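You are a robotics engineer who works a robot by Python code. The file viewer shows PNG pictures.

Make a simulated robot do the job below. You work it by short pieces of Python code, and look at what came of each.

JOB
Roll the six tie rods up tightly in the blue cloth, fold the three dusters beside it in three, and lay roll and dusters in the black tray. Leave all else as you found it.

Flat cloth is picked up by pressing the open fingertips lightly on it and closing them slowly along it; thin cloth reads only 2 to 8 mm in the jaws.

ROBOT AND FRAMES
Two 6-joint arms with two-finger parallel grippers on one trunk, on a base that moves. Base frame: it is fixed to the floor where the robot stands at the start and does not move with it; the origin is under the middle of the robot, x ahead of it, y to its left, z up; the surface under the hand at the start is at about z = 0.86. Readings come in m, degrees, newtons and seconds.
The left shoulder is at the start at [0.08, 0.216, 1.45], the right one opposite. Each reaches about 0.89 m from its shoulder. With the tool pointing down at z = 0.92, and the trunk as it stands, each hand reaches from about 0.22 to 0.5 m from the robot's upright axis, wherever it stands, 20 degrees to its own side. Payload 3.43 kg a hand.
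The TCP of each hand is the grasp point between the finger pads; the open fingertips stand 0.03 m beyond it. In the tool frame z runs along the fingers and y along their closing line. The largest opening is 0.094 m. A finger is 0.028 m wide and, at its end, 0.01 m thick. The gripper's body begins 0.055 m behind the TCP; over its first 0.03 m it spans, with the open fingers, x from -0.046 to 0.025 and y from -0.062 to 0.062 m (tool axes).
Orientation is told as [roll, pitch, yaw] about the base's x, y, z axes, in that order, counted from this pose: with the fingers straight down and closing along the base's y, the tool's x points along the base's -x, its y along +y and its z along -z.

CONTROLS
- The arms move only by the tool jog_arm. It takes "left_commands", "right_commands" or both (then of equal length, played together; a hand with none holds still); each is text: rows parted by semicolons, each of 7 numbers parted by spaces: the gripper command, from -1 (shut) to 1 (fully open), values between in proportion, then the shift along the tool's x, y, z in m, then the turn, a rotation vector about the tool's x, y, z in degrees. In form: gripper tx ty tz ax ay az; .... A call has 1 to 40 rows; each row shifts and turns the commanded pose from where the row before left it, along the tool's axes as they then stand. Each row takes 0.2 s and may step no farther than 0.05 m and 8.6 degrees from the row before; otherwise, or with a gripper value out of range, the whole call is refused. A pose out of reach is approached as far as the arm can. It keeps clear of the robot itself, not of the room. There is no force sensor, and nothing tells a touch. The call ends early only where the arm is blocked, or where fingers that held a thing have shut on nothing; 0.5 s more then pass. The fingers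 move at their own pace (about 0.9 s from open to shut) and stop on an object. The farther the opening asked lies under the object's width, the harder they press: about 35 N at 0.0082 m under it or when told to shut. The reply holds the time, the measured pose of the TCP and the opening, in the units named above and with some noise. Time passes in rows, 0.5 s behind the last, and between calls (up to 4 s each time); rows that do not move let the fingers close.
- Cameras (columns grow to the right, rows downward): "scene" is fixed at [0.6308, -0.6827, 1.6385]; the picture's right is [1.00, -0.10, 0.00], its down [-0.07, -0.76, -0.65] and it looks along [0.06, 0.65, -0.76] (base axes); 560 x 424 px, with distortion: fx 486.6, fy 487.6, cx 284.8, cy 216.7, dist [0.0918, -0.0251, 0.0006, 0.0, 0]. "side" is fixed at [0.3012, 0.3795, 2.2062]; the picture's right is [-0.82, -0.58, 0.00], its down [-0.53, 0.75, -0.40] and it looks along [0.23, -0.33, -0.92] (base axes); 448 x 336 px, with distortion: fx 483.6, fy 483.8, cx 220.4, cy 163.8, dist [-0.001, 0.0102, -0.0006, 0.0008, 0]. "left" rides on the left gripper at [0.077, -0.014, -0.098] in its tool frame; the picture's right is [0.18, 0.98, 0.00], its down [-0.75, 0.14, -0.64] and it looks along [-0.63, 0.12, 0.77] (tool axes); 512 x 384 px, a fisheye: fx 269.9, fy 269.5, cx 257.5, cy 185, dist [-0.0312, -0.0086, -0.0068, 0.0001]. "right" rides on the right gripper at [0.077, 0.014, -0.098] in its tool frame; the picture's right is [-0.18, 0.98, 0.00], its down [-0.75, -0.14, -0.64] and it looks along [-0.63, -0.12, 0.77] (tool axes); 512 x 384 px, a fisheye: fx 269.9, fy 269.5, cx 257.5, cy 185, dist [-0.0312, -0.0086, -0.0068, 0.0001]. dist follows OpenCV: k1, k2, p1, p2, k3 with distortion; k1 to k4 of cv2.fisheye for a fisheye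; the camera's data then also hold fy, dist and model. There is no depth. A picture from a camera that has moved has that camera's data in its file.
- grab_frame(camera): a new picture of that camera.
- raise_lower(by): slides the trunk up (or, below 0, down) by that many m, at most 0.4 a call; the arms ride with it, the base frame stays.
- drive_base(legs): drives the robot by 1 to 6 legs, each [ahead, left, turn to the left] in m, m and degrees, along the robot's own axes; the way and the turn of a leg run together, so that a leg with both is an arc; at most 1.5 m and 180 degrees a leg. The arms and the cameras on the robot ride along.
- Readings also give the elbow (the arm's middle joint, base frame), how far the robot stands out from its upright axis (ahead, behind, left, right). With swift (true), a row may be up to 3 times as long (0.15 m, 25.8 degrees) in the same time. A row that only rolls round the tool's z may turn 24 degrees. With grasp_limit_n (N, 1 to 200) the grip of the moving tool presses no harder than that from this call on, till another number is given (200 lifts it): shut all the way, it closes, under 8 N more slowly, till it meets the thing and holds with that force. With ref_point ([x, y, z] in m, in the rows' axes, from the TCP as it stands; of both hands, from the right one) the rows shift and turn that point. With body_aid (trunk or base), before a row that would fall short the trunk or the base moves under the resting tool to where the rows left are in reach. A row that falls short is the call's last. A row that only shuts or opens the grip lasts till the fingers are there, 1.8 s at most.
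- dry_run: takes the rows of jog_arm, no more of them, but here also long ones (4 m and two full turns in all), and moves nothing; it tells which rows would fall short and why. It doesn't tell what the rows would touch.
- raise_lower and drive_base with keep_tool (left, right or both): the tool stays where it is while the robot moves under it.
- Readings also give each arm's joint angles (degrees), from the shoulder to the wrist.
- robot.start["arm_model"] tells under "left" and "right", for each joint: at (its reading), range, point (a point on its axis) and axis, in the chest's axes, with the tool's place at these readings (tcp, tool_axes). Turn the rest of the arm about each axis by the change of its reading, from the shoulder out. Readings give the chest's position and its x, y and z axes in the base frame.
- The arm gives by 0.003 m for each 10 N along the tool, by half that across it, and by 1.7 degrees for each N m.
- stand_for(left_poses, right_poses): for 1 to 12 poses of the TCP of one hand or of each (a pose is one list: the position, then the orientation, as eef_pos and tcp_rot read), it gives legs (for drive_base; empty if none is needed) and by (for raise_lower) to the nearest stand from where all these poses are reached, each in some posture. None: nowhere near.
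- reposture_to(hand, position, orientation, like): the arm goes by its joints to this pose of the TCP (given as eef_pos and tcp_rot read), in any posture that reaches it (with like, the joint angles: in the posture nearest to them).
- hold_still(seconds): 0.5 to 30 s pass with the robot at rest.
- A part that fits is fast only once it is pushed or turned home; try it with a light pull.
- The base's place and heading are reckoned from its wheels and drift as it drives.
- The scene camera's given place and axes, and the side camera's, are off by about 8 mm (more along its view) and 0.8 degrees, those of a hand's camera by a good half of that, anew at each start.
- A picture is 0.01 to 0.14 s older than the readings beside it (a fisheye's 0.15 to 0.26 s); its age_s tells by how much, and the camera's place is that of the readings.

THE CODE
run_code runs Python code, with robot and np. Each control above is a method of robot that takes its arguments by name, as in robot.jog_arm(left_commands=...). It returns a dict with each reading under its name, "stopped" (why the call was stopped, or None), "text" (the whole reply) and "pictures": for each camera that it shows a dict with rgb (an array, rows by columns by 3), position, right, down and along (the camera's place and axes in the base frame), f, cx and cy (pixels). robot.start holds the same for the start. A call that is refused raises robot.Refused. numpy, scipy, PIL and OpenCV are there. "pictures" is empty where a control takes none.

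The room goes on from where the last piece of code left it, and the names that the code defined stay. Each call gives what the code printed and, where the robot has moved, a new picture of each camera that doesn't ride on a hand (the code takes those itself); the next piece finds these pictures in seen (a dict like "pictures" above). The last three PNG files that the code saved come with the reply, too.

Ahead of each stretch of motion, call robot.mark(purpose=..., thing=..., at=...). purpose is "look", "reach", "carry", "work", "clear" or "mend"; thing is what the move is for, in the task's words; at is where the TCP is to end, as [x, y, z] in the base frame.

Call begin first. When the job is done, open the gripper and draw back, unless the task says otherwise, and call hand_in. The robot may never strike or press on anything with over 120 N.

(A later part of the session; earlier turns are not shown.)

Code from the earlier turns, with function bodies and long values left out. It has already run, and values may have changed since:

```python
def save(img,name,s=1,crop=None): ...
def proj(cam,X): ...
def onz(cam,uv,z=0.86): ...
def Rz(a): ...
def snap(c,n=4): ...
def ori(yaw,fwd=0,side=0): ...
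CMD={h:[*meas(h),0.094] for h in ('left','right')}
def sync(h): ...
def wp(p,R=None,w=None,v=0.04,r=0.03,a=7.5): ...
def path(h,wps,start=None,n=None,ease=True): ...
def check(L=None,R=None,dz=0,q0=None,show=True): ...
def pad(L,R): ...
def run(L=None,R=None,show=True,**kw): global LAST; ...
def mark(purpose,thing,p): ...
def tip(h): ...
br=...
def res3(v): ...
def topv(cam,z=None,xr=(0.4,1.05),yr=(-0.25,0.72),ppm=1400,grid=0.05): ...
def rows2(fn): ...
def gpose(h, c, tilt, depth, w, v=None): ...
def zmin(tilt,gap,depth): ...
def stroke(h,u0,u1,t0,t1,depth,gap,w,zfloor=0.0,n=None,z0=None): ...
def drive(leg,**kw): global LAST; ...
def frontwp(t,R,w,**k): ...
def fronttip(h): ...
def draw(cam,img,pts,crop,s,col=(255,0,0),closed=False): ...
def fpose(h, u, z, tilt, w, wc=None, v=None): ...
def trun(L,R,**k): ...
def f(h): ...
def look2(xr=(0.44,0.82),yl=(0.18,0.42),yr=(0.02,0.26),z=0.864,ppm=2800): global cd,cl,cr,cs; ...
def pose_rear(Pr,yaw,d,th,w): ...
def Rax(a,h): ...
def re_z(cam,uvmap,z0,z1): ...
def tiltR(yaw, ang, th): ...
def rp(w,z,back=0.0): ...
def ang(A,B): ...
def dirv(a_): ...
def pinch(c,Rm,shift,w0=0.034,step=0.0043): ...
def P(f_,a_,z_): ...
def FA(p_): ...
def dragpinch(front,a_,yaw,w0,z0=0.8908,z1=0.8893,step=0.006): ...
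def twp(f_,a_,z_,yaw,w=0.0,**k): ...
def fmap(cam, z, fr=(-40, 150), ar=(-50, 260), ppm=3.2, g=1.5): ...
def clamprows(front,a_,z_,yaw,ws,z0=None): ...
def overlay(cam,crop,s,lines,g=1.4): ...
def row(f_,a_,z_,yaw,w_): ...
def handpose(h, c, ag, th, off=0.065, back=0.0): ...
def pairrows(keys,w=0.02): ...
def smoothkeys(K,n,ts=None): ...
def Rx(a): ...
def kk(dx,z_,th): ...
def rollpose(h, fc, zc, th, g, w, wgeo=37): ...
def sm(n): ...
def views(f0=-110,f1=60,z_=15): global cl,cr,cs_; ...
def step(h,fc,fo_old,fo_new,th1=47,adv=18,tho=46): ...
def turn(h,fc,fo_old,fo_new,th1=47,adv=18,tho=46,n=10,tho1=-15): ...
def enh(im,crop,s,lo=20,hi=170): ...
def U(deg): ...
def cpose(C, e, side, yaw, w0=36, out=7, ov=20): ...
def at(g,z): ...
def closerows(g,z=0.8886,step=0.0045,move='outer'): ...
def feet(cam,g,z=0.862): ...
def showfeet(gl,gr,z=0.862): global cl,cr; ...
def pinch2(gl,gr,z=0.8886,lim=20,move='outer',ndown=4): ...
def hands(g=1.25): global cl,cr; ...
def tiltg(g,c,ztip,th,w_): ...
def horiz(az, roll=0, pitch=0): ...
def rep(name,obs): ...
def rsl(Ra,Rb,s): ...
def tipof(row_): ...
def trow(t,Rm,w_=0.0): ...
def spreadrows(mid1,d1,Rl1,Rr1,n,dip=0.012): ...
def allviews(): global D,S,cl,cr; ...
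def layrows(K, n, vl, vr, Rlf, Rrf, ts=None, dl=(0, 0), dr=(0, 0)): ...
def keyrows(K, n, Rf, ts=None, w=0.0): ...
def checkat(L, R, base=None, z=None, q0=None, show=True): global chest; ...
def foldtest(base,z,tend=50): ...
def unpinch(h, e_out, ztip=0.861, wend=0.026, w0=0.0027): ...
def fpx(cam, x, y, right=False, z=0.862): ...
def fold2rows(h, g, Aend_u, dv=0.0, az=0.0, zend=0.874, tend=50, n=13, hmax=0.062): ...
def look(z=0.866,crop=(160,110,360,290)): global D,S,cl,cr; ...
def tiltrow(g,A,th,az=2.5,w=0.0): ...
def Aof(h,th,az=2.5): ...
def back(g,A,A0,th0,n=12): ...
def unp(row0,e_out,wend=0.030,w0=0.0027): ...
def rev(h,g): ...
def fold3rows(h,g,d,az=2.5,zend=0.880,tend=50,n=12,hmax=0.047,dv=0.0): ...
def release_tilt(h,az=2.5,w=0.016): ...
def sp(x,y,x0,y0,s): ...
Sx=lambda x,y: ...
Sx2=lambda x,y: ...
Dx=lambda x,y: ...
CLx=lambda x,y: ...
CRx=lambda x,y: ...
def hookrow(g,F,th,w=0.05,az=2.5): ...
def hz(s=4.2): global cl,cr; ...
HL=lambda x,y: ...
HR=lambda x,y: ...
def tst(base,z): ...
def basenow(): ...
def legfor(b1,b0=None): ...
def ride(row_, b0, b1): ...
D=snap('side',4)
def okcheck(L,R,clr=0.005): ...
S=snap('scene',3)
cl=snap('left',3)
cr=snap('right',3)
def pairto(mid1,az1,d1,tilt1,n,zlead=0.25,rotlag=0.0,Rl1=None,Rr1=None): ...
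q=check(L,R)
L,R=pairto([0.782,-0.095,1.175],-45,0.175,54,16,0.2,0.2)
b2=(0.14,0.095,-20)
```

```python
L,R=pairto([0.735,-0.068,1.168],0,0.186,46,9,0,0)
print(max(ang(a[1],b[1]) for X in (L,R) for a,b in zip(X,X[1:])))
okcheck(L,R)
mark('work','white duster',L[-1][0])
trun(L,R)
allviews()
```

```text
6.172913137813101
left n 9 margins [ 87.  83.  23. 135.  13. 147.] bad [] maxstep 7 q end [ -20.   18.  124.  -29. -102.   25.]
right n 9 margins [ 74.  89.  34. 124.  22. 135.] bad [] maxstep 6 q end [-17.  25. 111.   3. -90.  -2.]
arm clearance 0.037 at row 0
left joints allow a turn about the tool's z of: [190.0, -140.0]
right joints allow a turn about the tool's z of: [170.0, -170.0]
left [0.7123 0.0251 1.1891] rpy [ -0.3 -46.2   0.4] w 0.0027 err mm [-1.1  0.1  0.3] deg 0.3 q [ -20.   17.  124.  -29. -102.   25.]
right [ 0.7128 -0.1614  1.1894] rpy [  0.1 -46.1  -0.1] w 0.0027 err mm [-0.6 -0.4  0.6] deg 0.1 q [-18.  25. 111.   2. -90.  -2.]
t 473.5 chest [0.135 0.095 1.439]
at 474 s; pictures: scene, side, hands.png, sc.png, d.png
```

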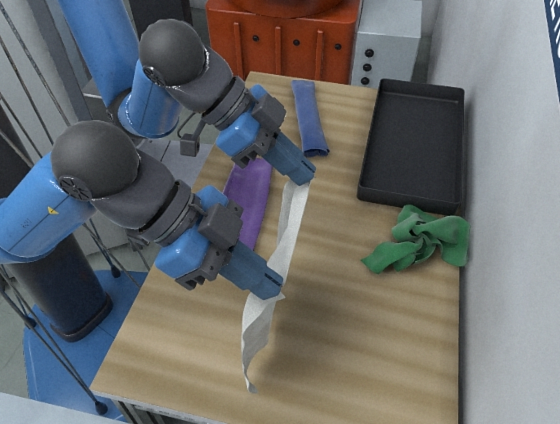

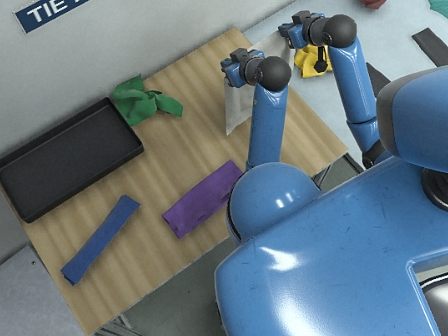

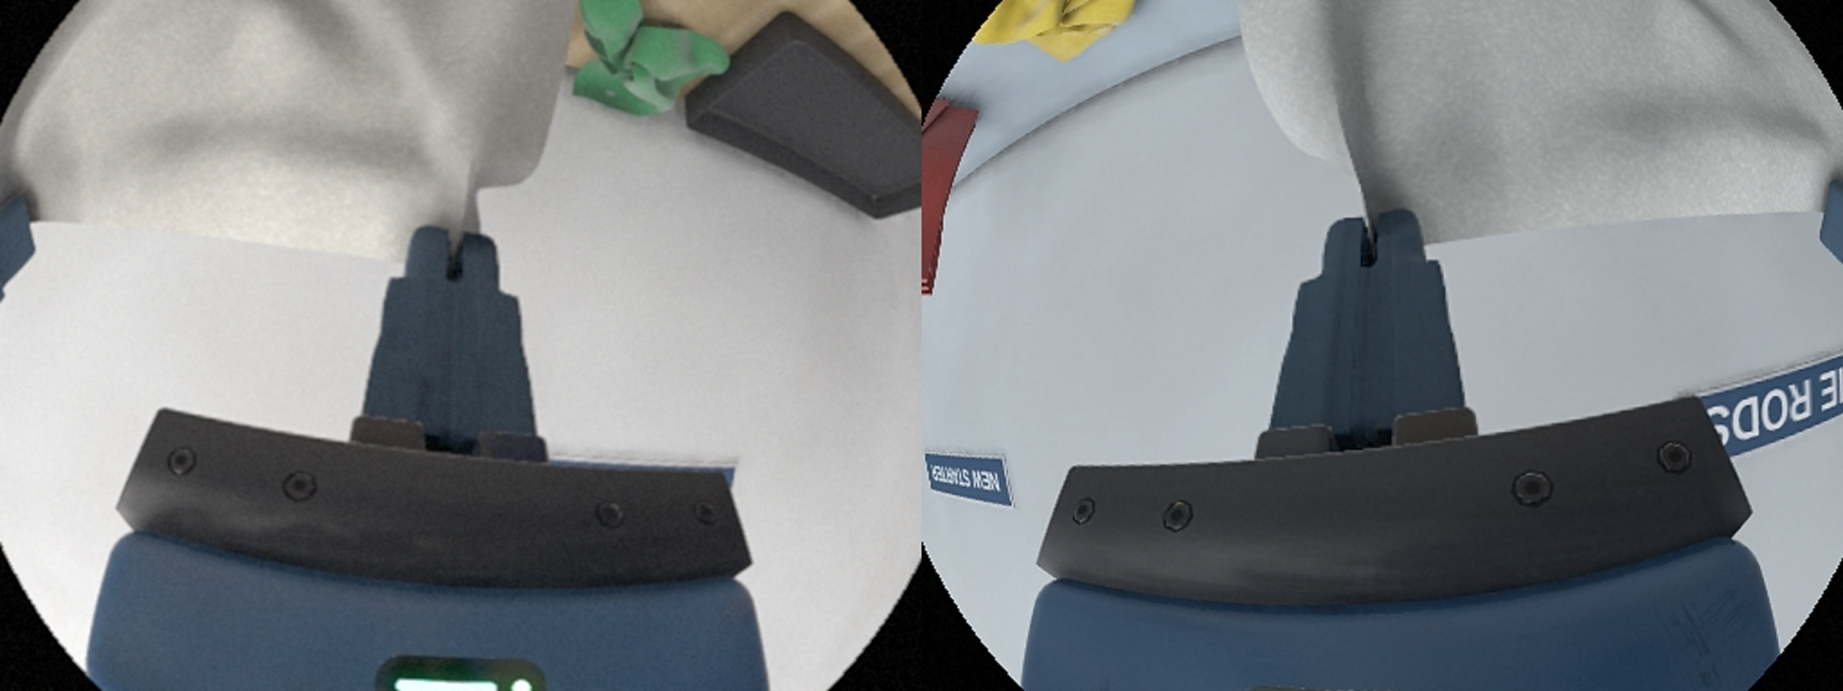

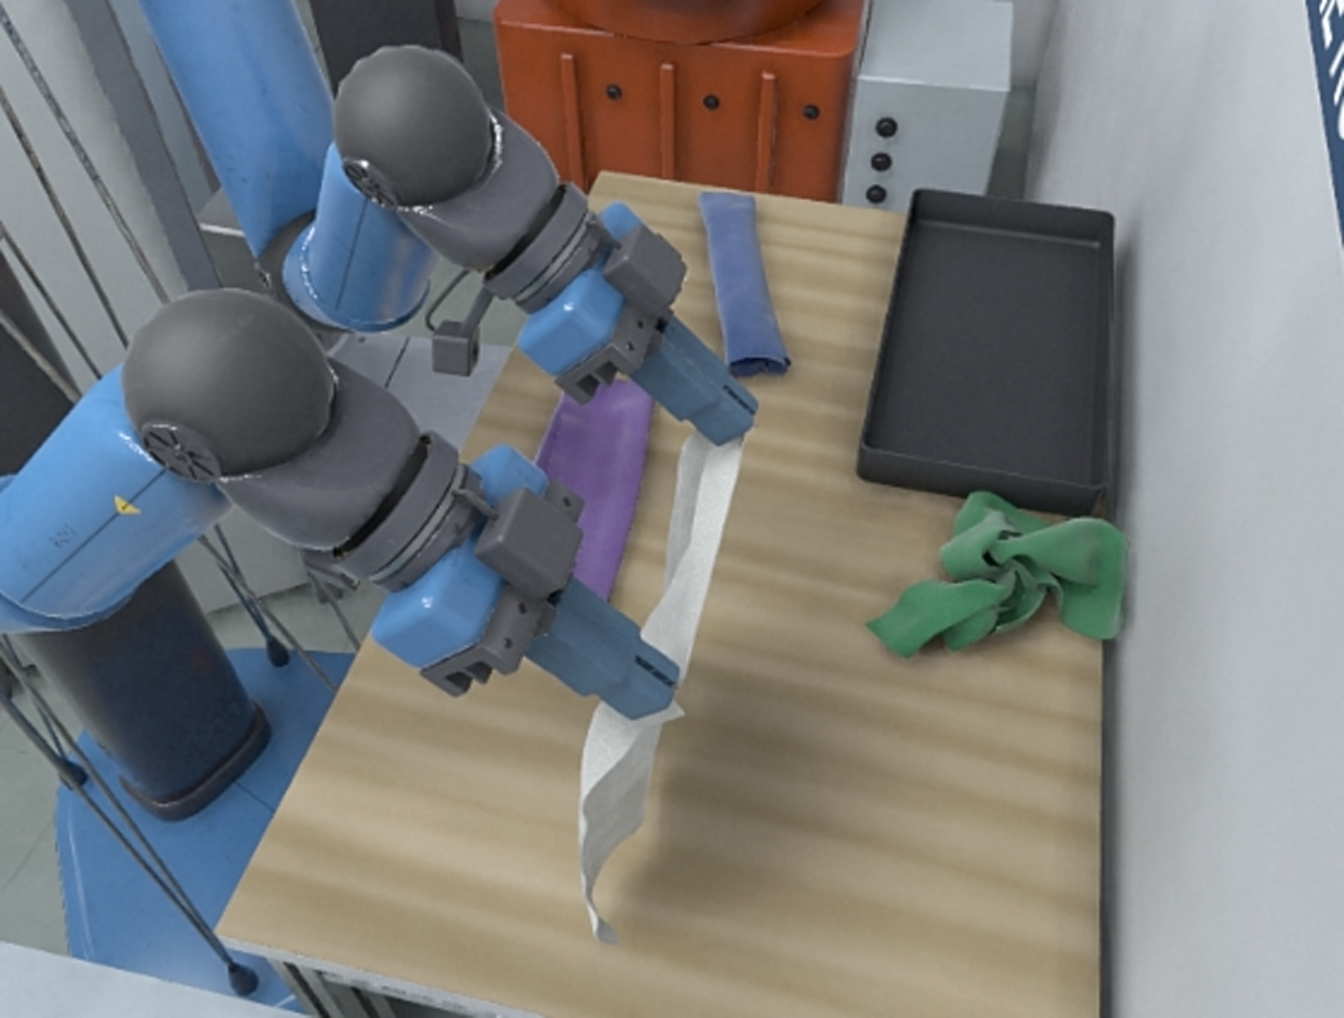

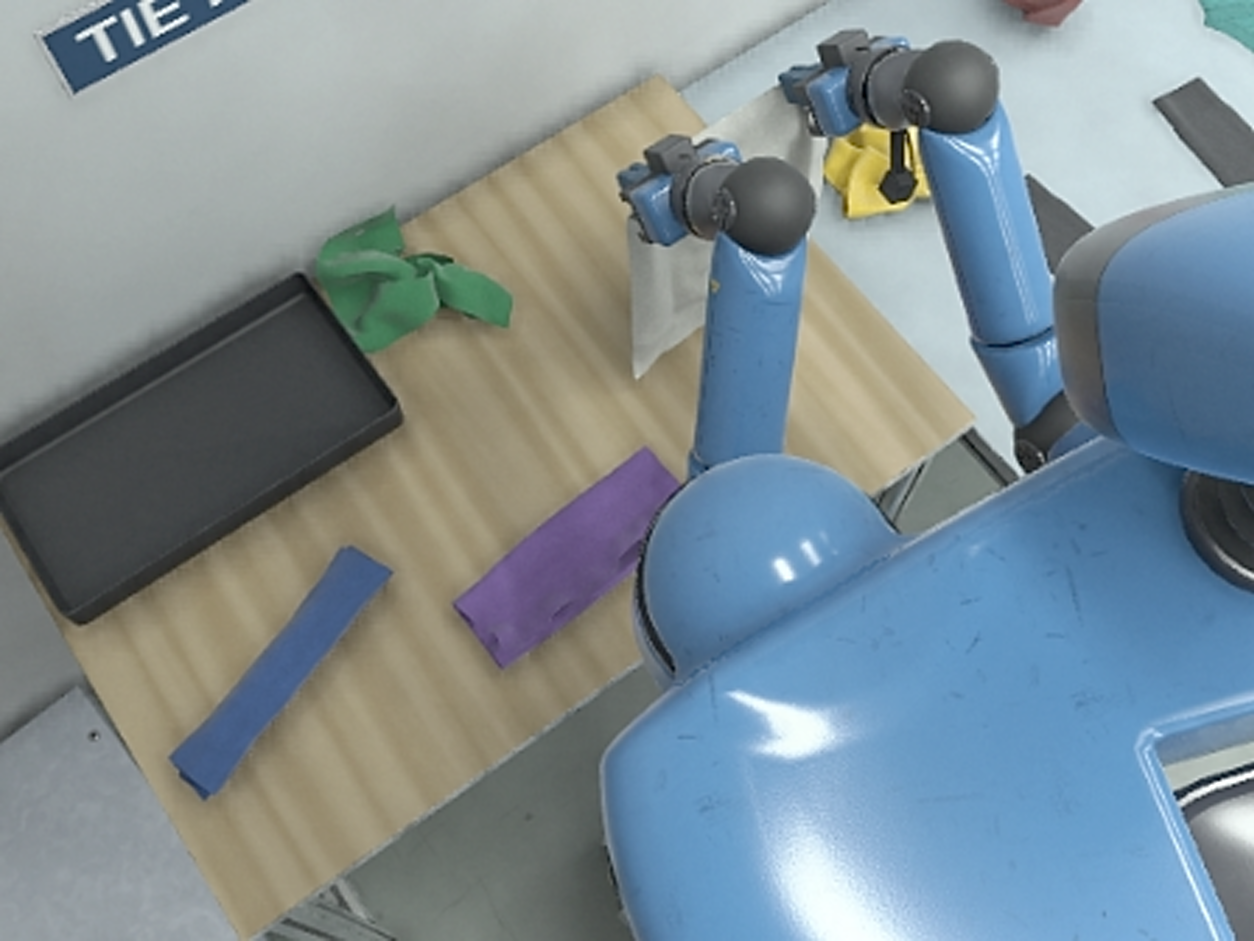

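```python
for z in (0.87,0.88,0.89,0.90,0.91,0.92,0.93):
    print(z,onz(S,np.array([614/2.4-0.5-2,942/2.4-0.5]),z).round(3),onz(D,np.array([637/2.8-0.5,378/2.8-0.5]),z).round(3))
print(np.ravel(proj(S,tip('right')))*2.4,np.ravel(proj(S,tip('left')))*2.4,np.ravel(proj(D,tip('right')))*2.8,np.ravel(proj(D,tip('left')))*2.8)
save(np.hstack([br(cl['rgb'],1.1),br(cr['rgb'],1.1)]),'hands.png',1.2)
```

```text
0.87 [ 0.7   -0.176  0.87 ] [0.692 0.048 0.87 ]
0.88 [ 0.701 -0.179  0.88 ] [0.688 0.051 0.88 ]
0.89 [ 0.703 -0.183  0.89 ] [0.684 0.054 0.89 ]
0.9 [ 0.704 -0.186  0.9  ] [0.68  0.057 0.9  ]
0.91 [ 0.706 -0.19   0.91 ] [0.676 0.06  0.91 ]
0.92 [ 0.708 -0.193  0.92 ] [0.672 0.063 0.92 ]
0.93 [ 0.709 -0.197  0.93 ] [0.668 0.066 0.93 ]
[654.3168 693.2419] [734.6545 423.1872] [791.9966  84.6576] [632.5218 182.7042]
at 474 s; pictures: hands.png
```

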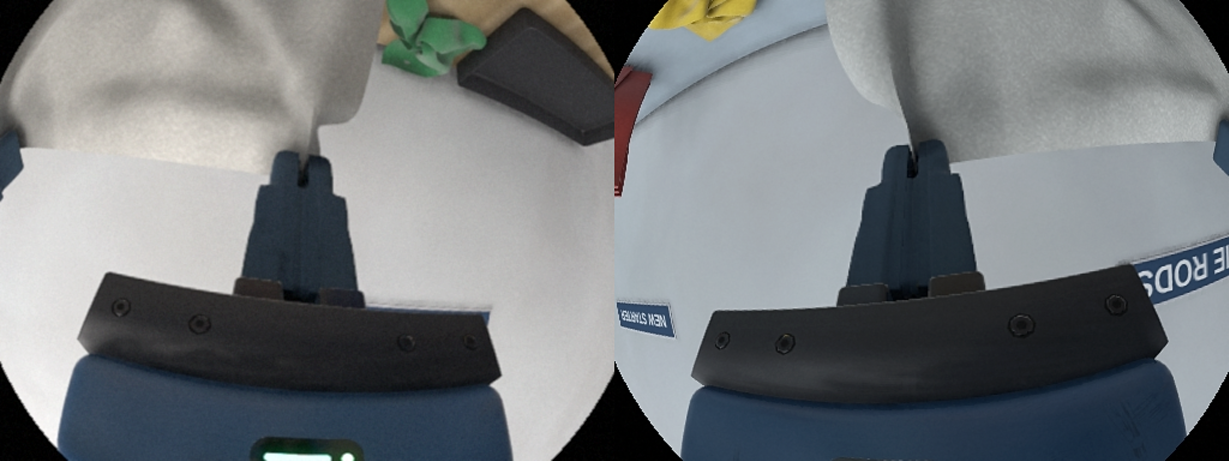

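```python
K=[[0.735,1.168,46,46],[0.724,1.142,43,43],[0.698,1.121,40,40],[0.660,1.096,35,35],[0.595,1.034,26,26],[0.502,0.942,15,15]]
L,R=layrows(K,17,0.0245,-0.1605,lambda t:ori(0,t),lambda t:ori(0,t))
okcheck(L,R)
mark('work','white duster',L[-1][0])
trun(L,R)
kw=dict(xr=(0.42,0.78),yr=(-0.27,0.15),ppm=2000,grid=0.05)
look(0.862,(90,220,330,424))
```

```text
left n 17 margins [ 70.  57.  20. 136.   5. 119.] bad [] maxstep 2 q end [ -37.   -9.  122.  -13. -105.   53.]
right n 17 margins [ 89.  61.  27. 162.  14. 168.] bad [] maxstep 2 q end [-16.  -5. 119.   1. -99.  -4.]
arm clearance 0.045 at row 0
left joints allow a turn about the tool's z of: [220.0, -110.0]
right joints allow a turn about the tool's z of: [170.0, -160.0]
left [0.493  0.0243 0.9717] rpy [ -0.  -15.   -0.3] w 0.0023 err mm [-1.3 -0.2  0.7] deg 0.3 q [ -37.   -9.  122.  -13. -105.   53.]
right [ 0.4936 -0.1608  0.9714] rpy [  0.2 -14.9  -0.1] w 0.0027 err mm [-0.6 -0.3  0.4] deg 0.2 q [-16.  -5. 119.   2. -99.  -5.]
t 478.3 chest [0.135 0.096 1.439]
at 478 s; pictures: scene, side, top.png, hands.png, sc.png
```

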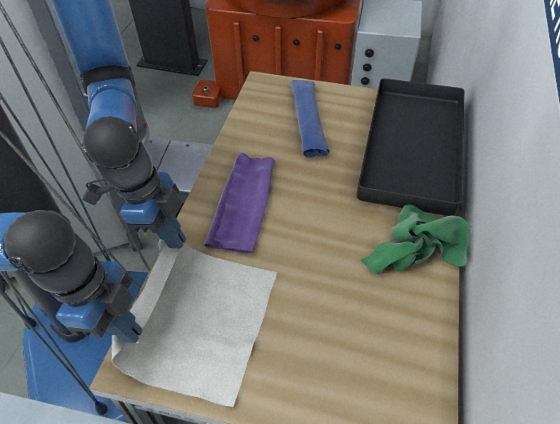

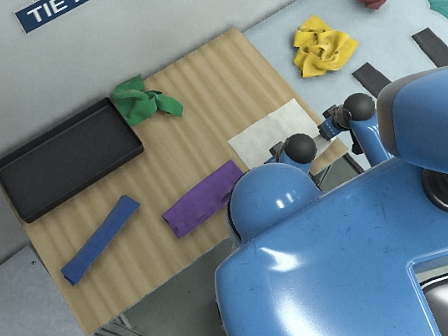

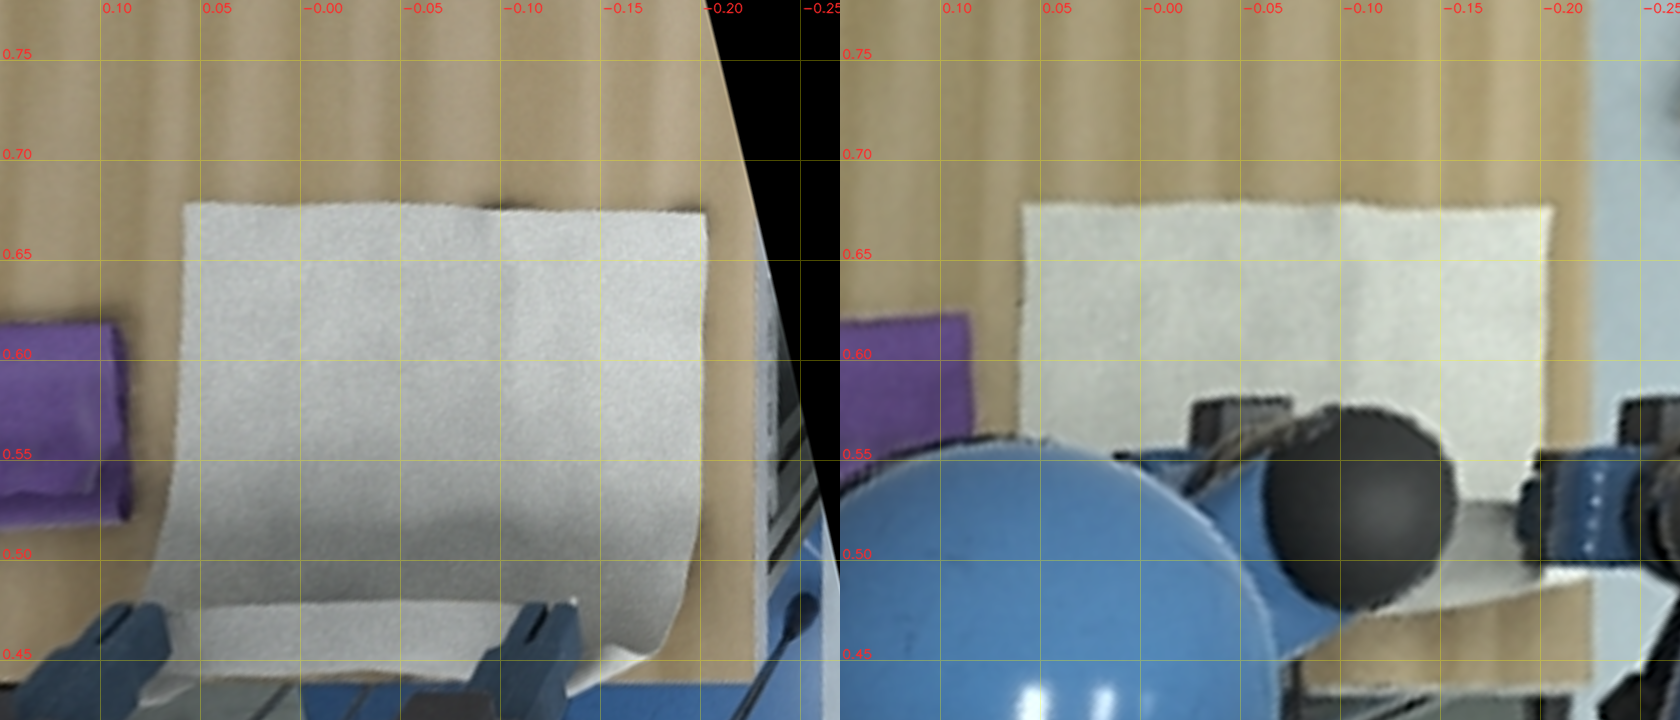

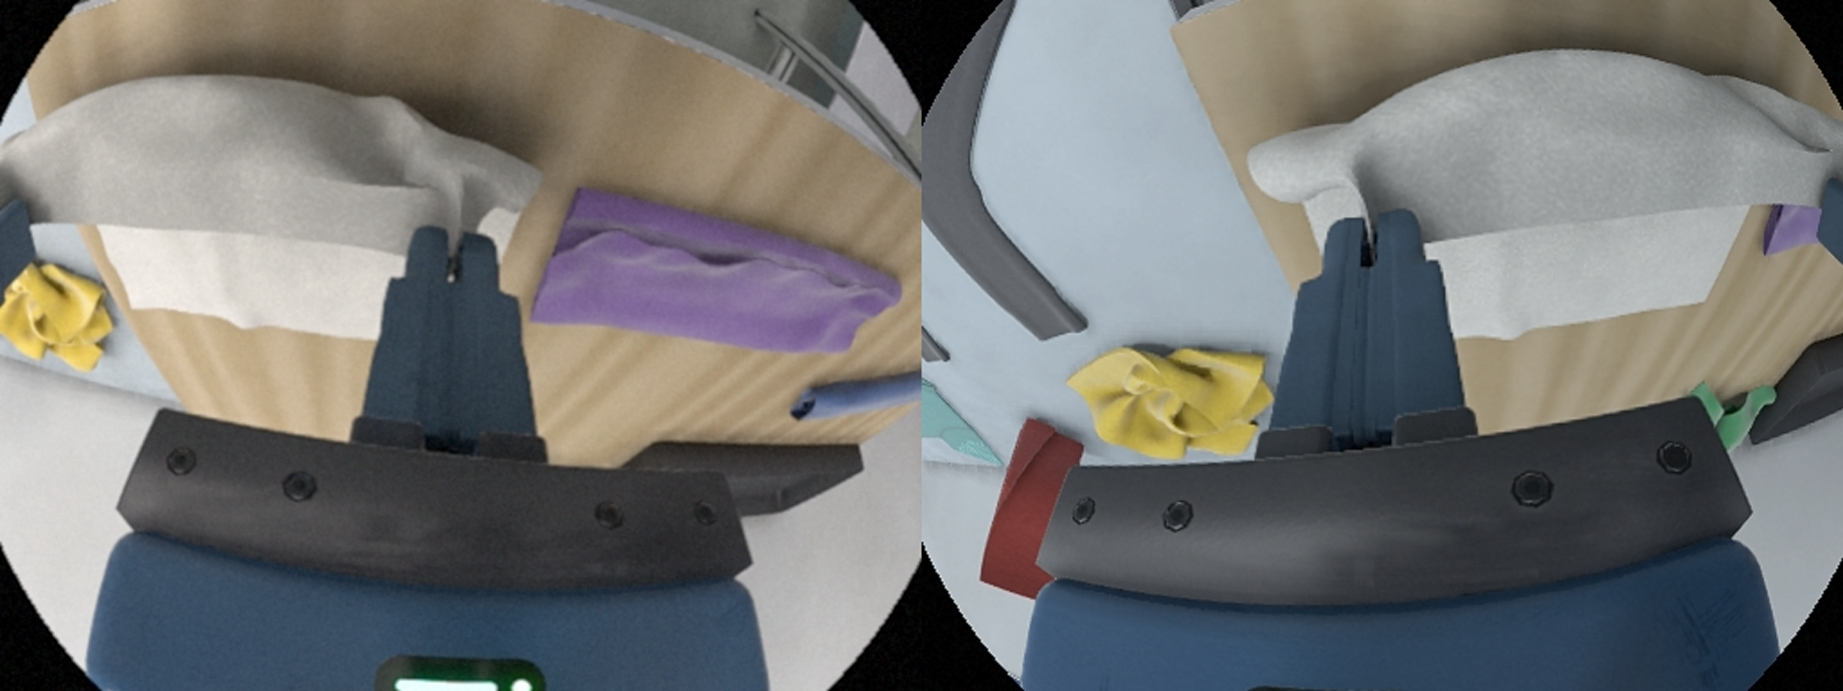

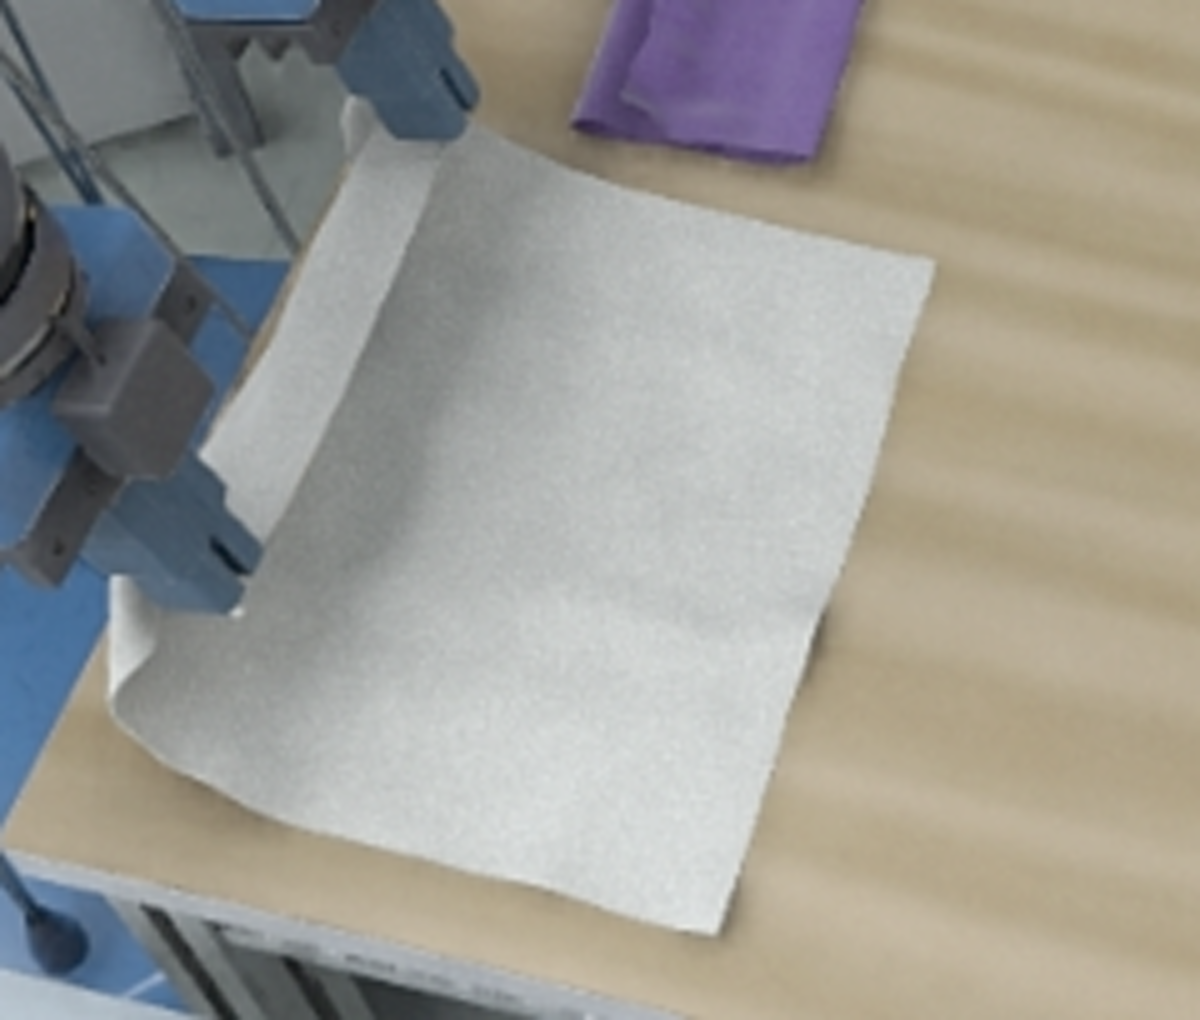

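```python
print('FL',onz(cr,np.array([(1704-921.6)/1.8-0.5,301/1.8-0.5]),0.862).round(4),'FR',onz(cl,np.array([131/1.8-0.5,309/1.8-0.5]),0.862).round(4))
ts=[0,0.36,0.72,1]
L=keyrows([[0.502,0.0245,0.942,0,15],[0.530,0.024,0.922,0,9],[0.557,0.0235,0.894,-0.5,3],[0.571,0.023,0.868,-1,0]],9,ori,ts)
R=keyrows([[0.502,-0.1605,0.942,0,15],[0.529,-0.161,0.922,0,9],[0.555,-0.1615,0.894,-0.5,3],[0.568,-0.162,0.868,-1,0]],9,ori,ts)
okcheck(L,R)
mark('work','white duster',L[-1][0])
trun(L,R)
look(0.865,(90,220,330,424))
save(np.hstack([topv(cl,z=0.866,**kw),topv(cr,z=0.866,**kw)]),'top2.png')
```

```text
FL [0.6713 0.0542 0.862 ] FR [ 0.6792 -0.2109  0.862 ]
left n 9 margins [ 72.  58.  26. 152.  10. 120.] bad [] maxstep 4 q end [ -20.    3.   98.    0. -101.   40.]
right n 9 margins [ 90.  63.  30. 163.  13. 168.] bad [] maxstep 5 q end [-17.  13.  85.   0. -98.  -3.]
arm clearance 0.045 at row 0
left joints allow a turn about the tool's z of: [210.0, -130.0]
right joints allow a turn about the tool's z of: [170.0, -170.0]
left [0.5698 0.0233 0.8982] rpy [ 0.2 -0.2 -1.1] w 0.0023 err mm [-1.2  0.3  0.2] deg 0.3 q [ -20.    3.   98.   -0. -101.   40.]
right [ 0.5668 -0.1619  0.8987] rpy [-0.1 -0.3 -0.8] w 0.0027 err mm [-1.2  0.1  0.7] deg 0.4 q [-17.  13.  86.  -0. -98.  -3.]
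t 480.7 chest [0.135 0.096 1.439]
at 481 s; pictures: scene, side, hands.png, sc.png, top2.png
```

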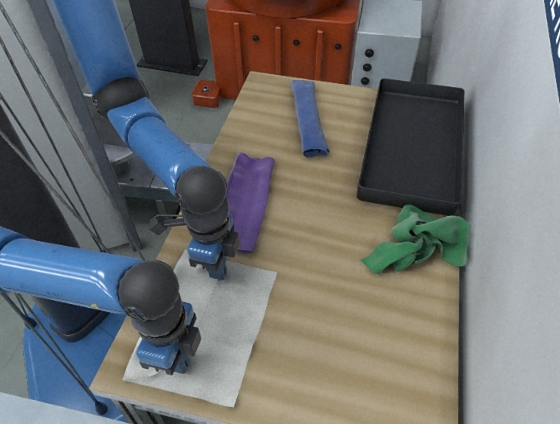

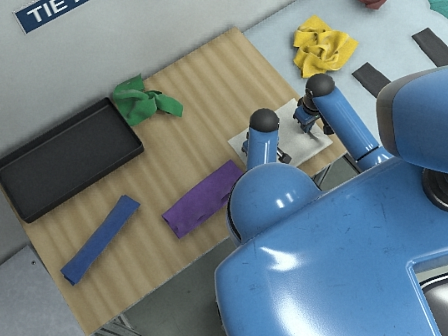

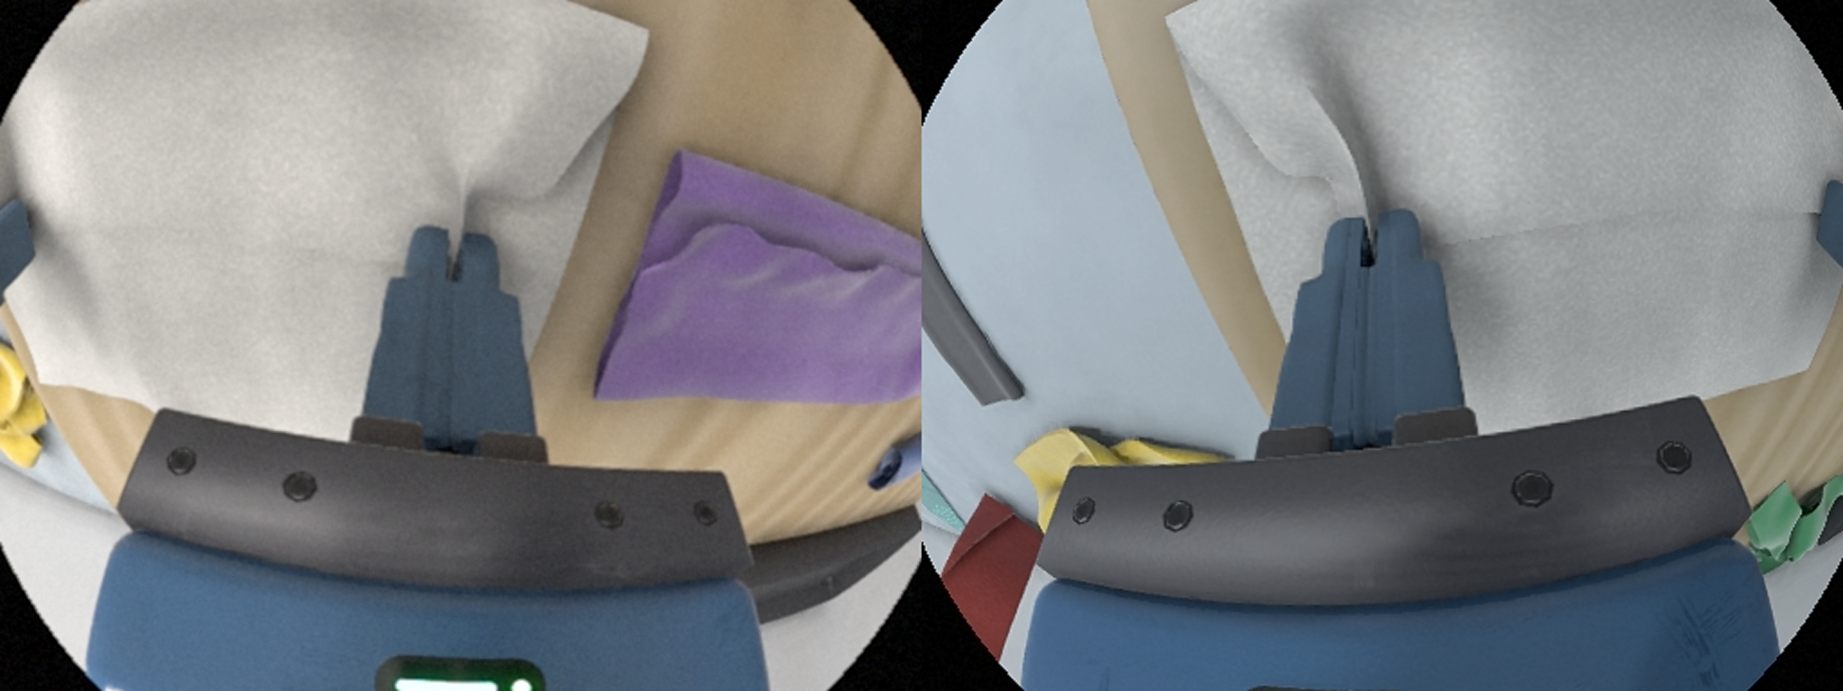

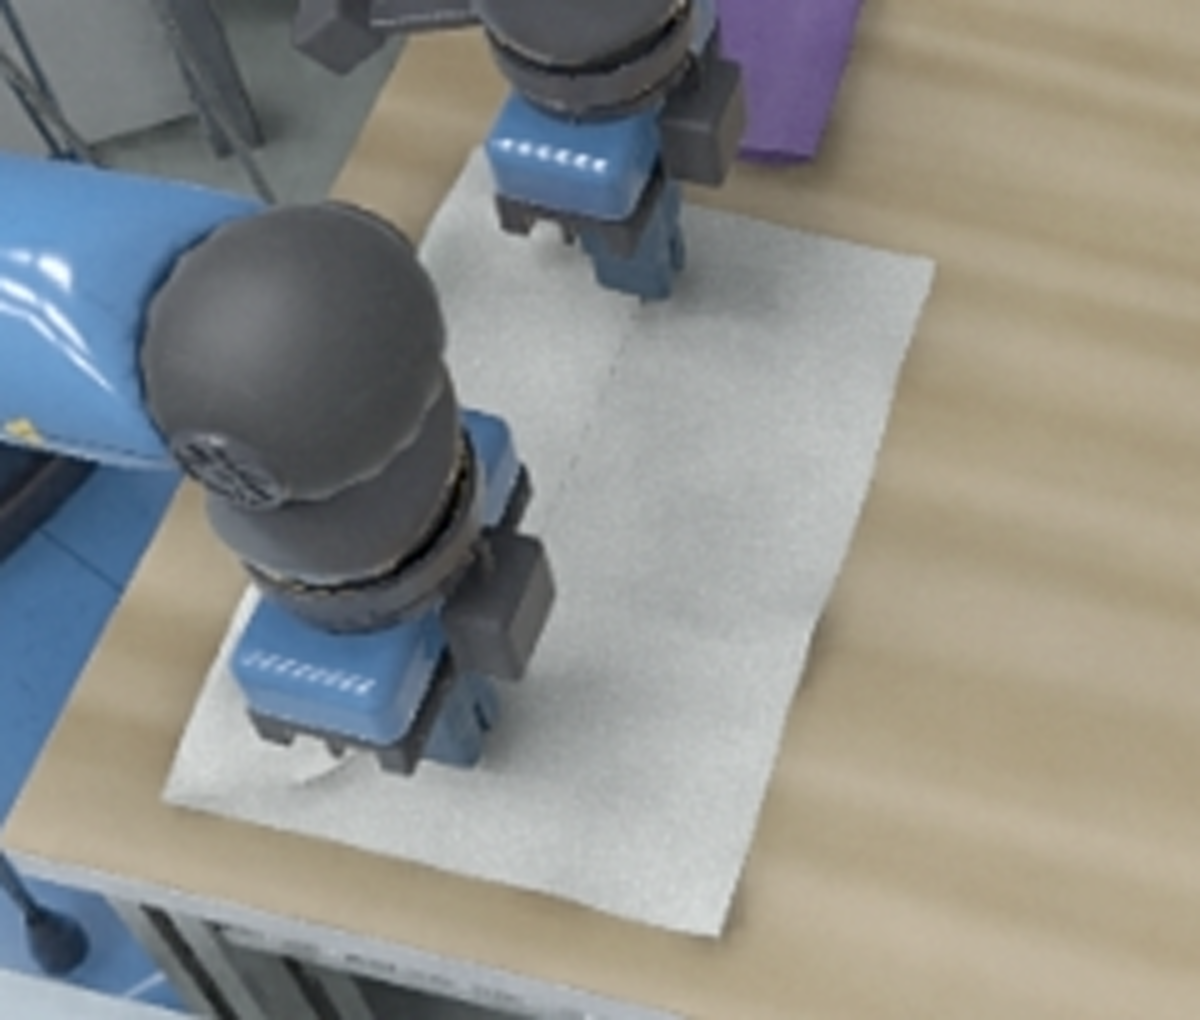

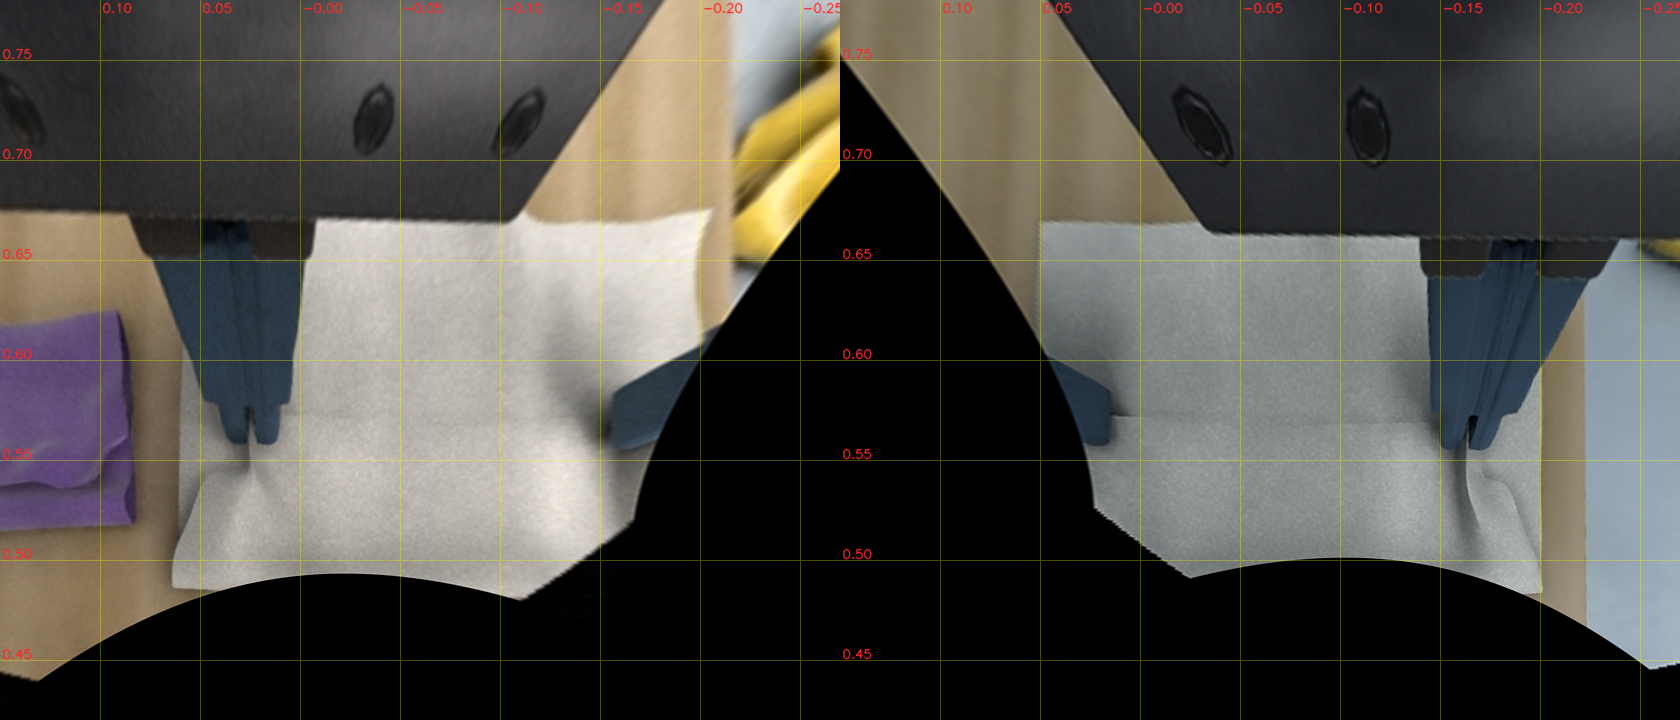

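```python
def unp2(row0,e_out,wend=0.034,w0=0.0027):
    t0=tipof(row0); Rm=row0[1]; rows=[]
    ws=[0.013,0.020,0.027,wend,wend,wend]; lag=[w0,w0+0.004,0.013,0.020,0.027,wend]
    for w_,l_ in zip(ws,lag): rows.append(trow(t0+U(e_out)*(l_-w0)/2,Rm,w_))
    return rows
L=[trow(tipof(CMD['left'])+d,CMD['left'][1]) for d in ([0.004,0,-0.001],[0.006,0,-0.005],[0.006,0,-0.0075])]
R=[trow(tipof(CMD['right'])+d,CMD['right'][1]) for d in ([0.004,0,-0.001],[0.006,0,-0.005],[0.006,0,-0.0075])]
L+=unp2(L[-1],89);R+=unp2(R[-1],-91)
n0=len(L)
gl=cpose((0.674,0.058),179,1,-91,34,7.5,18); gr=cpose((0.672,-0.204),179,-1,89,34,7.5,18)
L+=path('left',[wp(L[-1][0]+[0.004,0,0.028],ori(-10),0.034,v=0.016,a=8.2,r=0.012),wp(at(gl,0.925),gl['R'],gl['w0'],a=8.2)],start=L[-1])
R+=path('right',[wp(R[-1][0]+[0.004,0,0.028],ori(8),0.034,v=0.016,a=8.2,r=0.012),wp(at(gr,0.925),gr['R'],gr['w0'],a=8.2)],start=R[-1])
L,R=pad(L,R)
okcheck(L,R)
mark('clear','white duster',L[n0-1][0])
run(L[:n0],R[:n0],show=False)
mark('reach','white duster',at(gl,0.8886))
run(L[n0:],R[n0:])
S=snap('scene',4);D=snap('side',4)
showfeet(gl,gr)
save(np.hstack([topv(cl,z=0.863,**kw),topv(cr,z=0.863,**kw)]),'top.png')
save(br(S['rgb'],1.2),'sc.png',5,(90,220,330,424))
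```

```text
left n 22 margins [ 88.  68.  46. 164.  11. 112.] bad [] maxstep 9 q end [ -10.   11.   93.   -0. -104.  -60.]
right n 22 margins [ 90.  80.  62. 164.  14.  76.] bad [] maxstep 8 q end [-14.  27.  68.   0. -96. -96.]
arm clearance 0.045 at row 0
left joints allow a turn about the tool's z of: [210.0, -130.0]
right joints allow a turn about the tool's z of: [170.0, -160.0]
left joints allow a turn about the tool's z of: [110.0, -230.0]
right joints allow a turn about the tool's z of: [260.0, -70.0]
left [0.6492 0.0543 0.9248] rpy [  0.    0.  -91.3] w 0.0342 err mm [-0.2 -0.2 -0.2] deg 0.3 q [ -10.   11.   93.    0. -104.  -61.]
right [ 0.6473 -0.1993  0.9248] rpy [ 0.1  0.  89. ] w 0.0342 err mm [-0.3  0.3 -0.2] deg 0.1 q [-14.  27.  68.   0. -96. -96.]
t 490.9 chest [0.135 0.096 1.439]
at 491 s; pictures: scene, side, hands.png, top.png, sc.png
```

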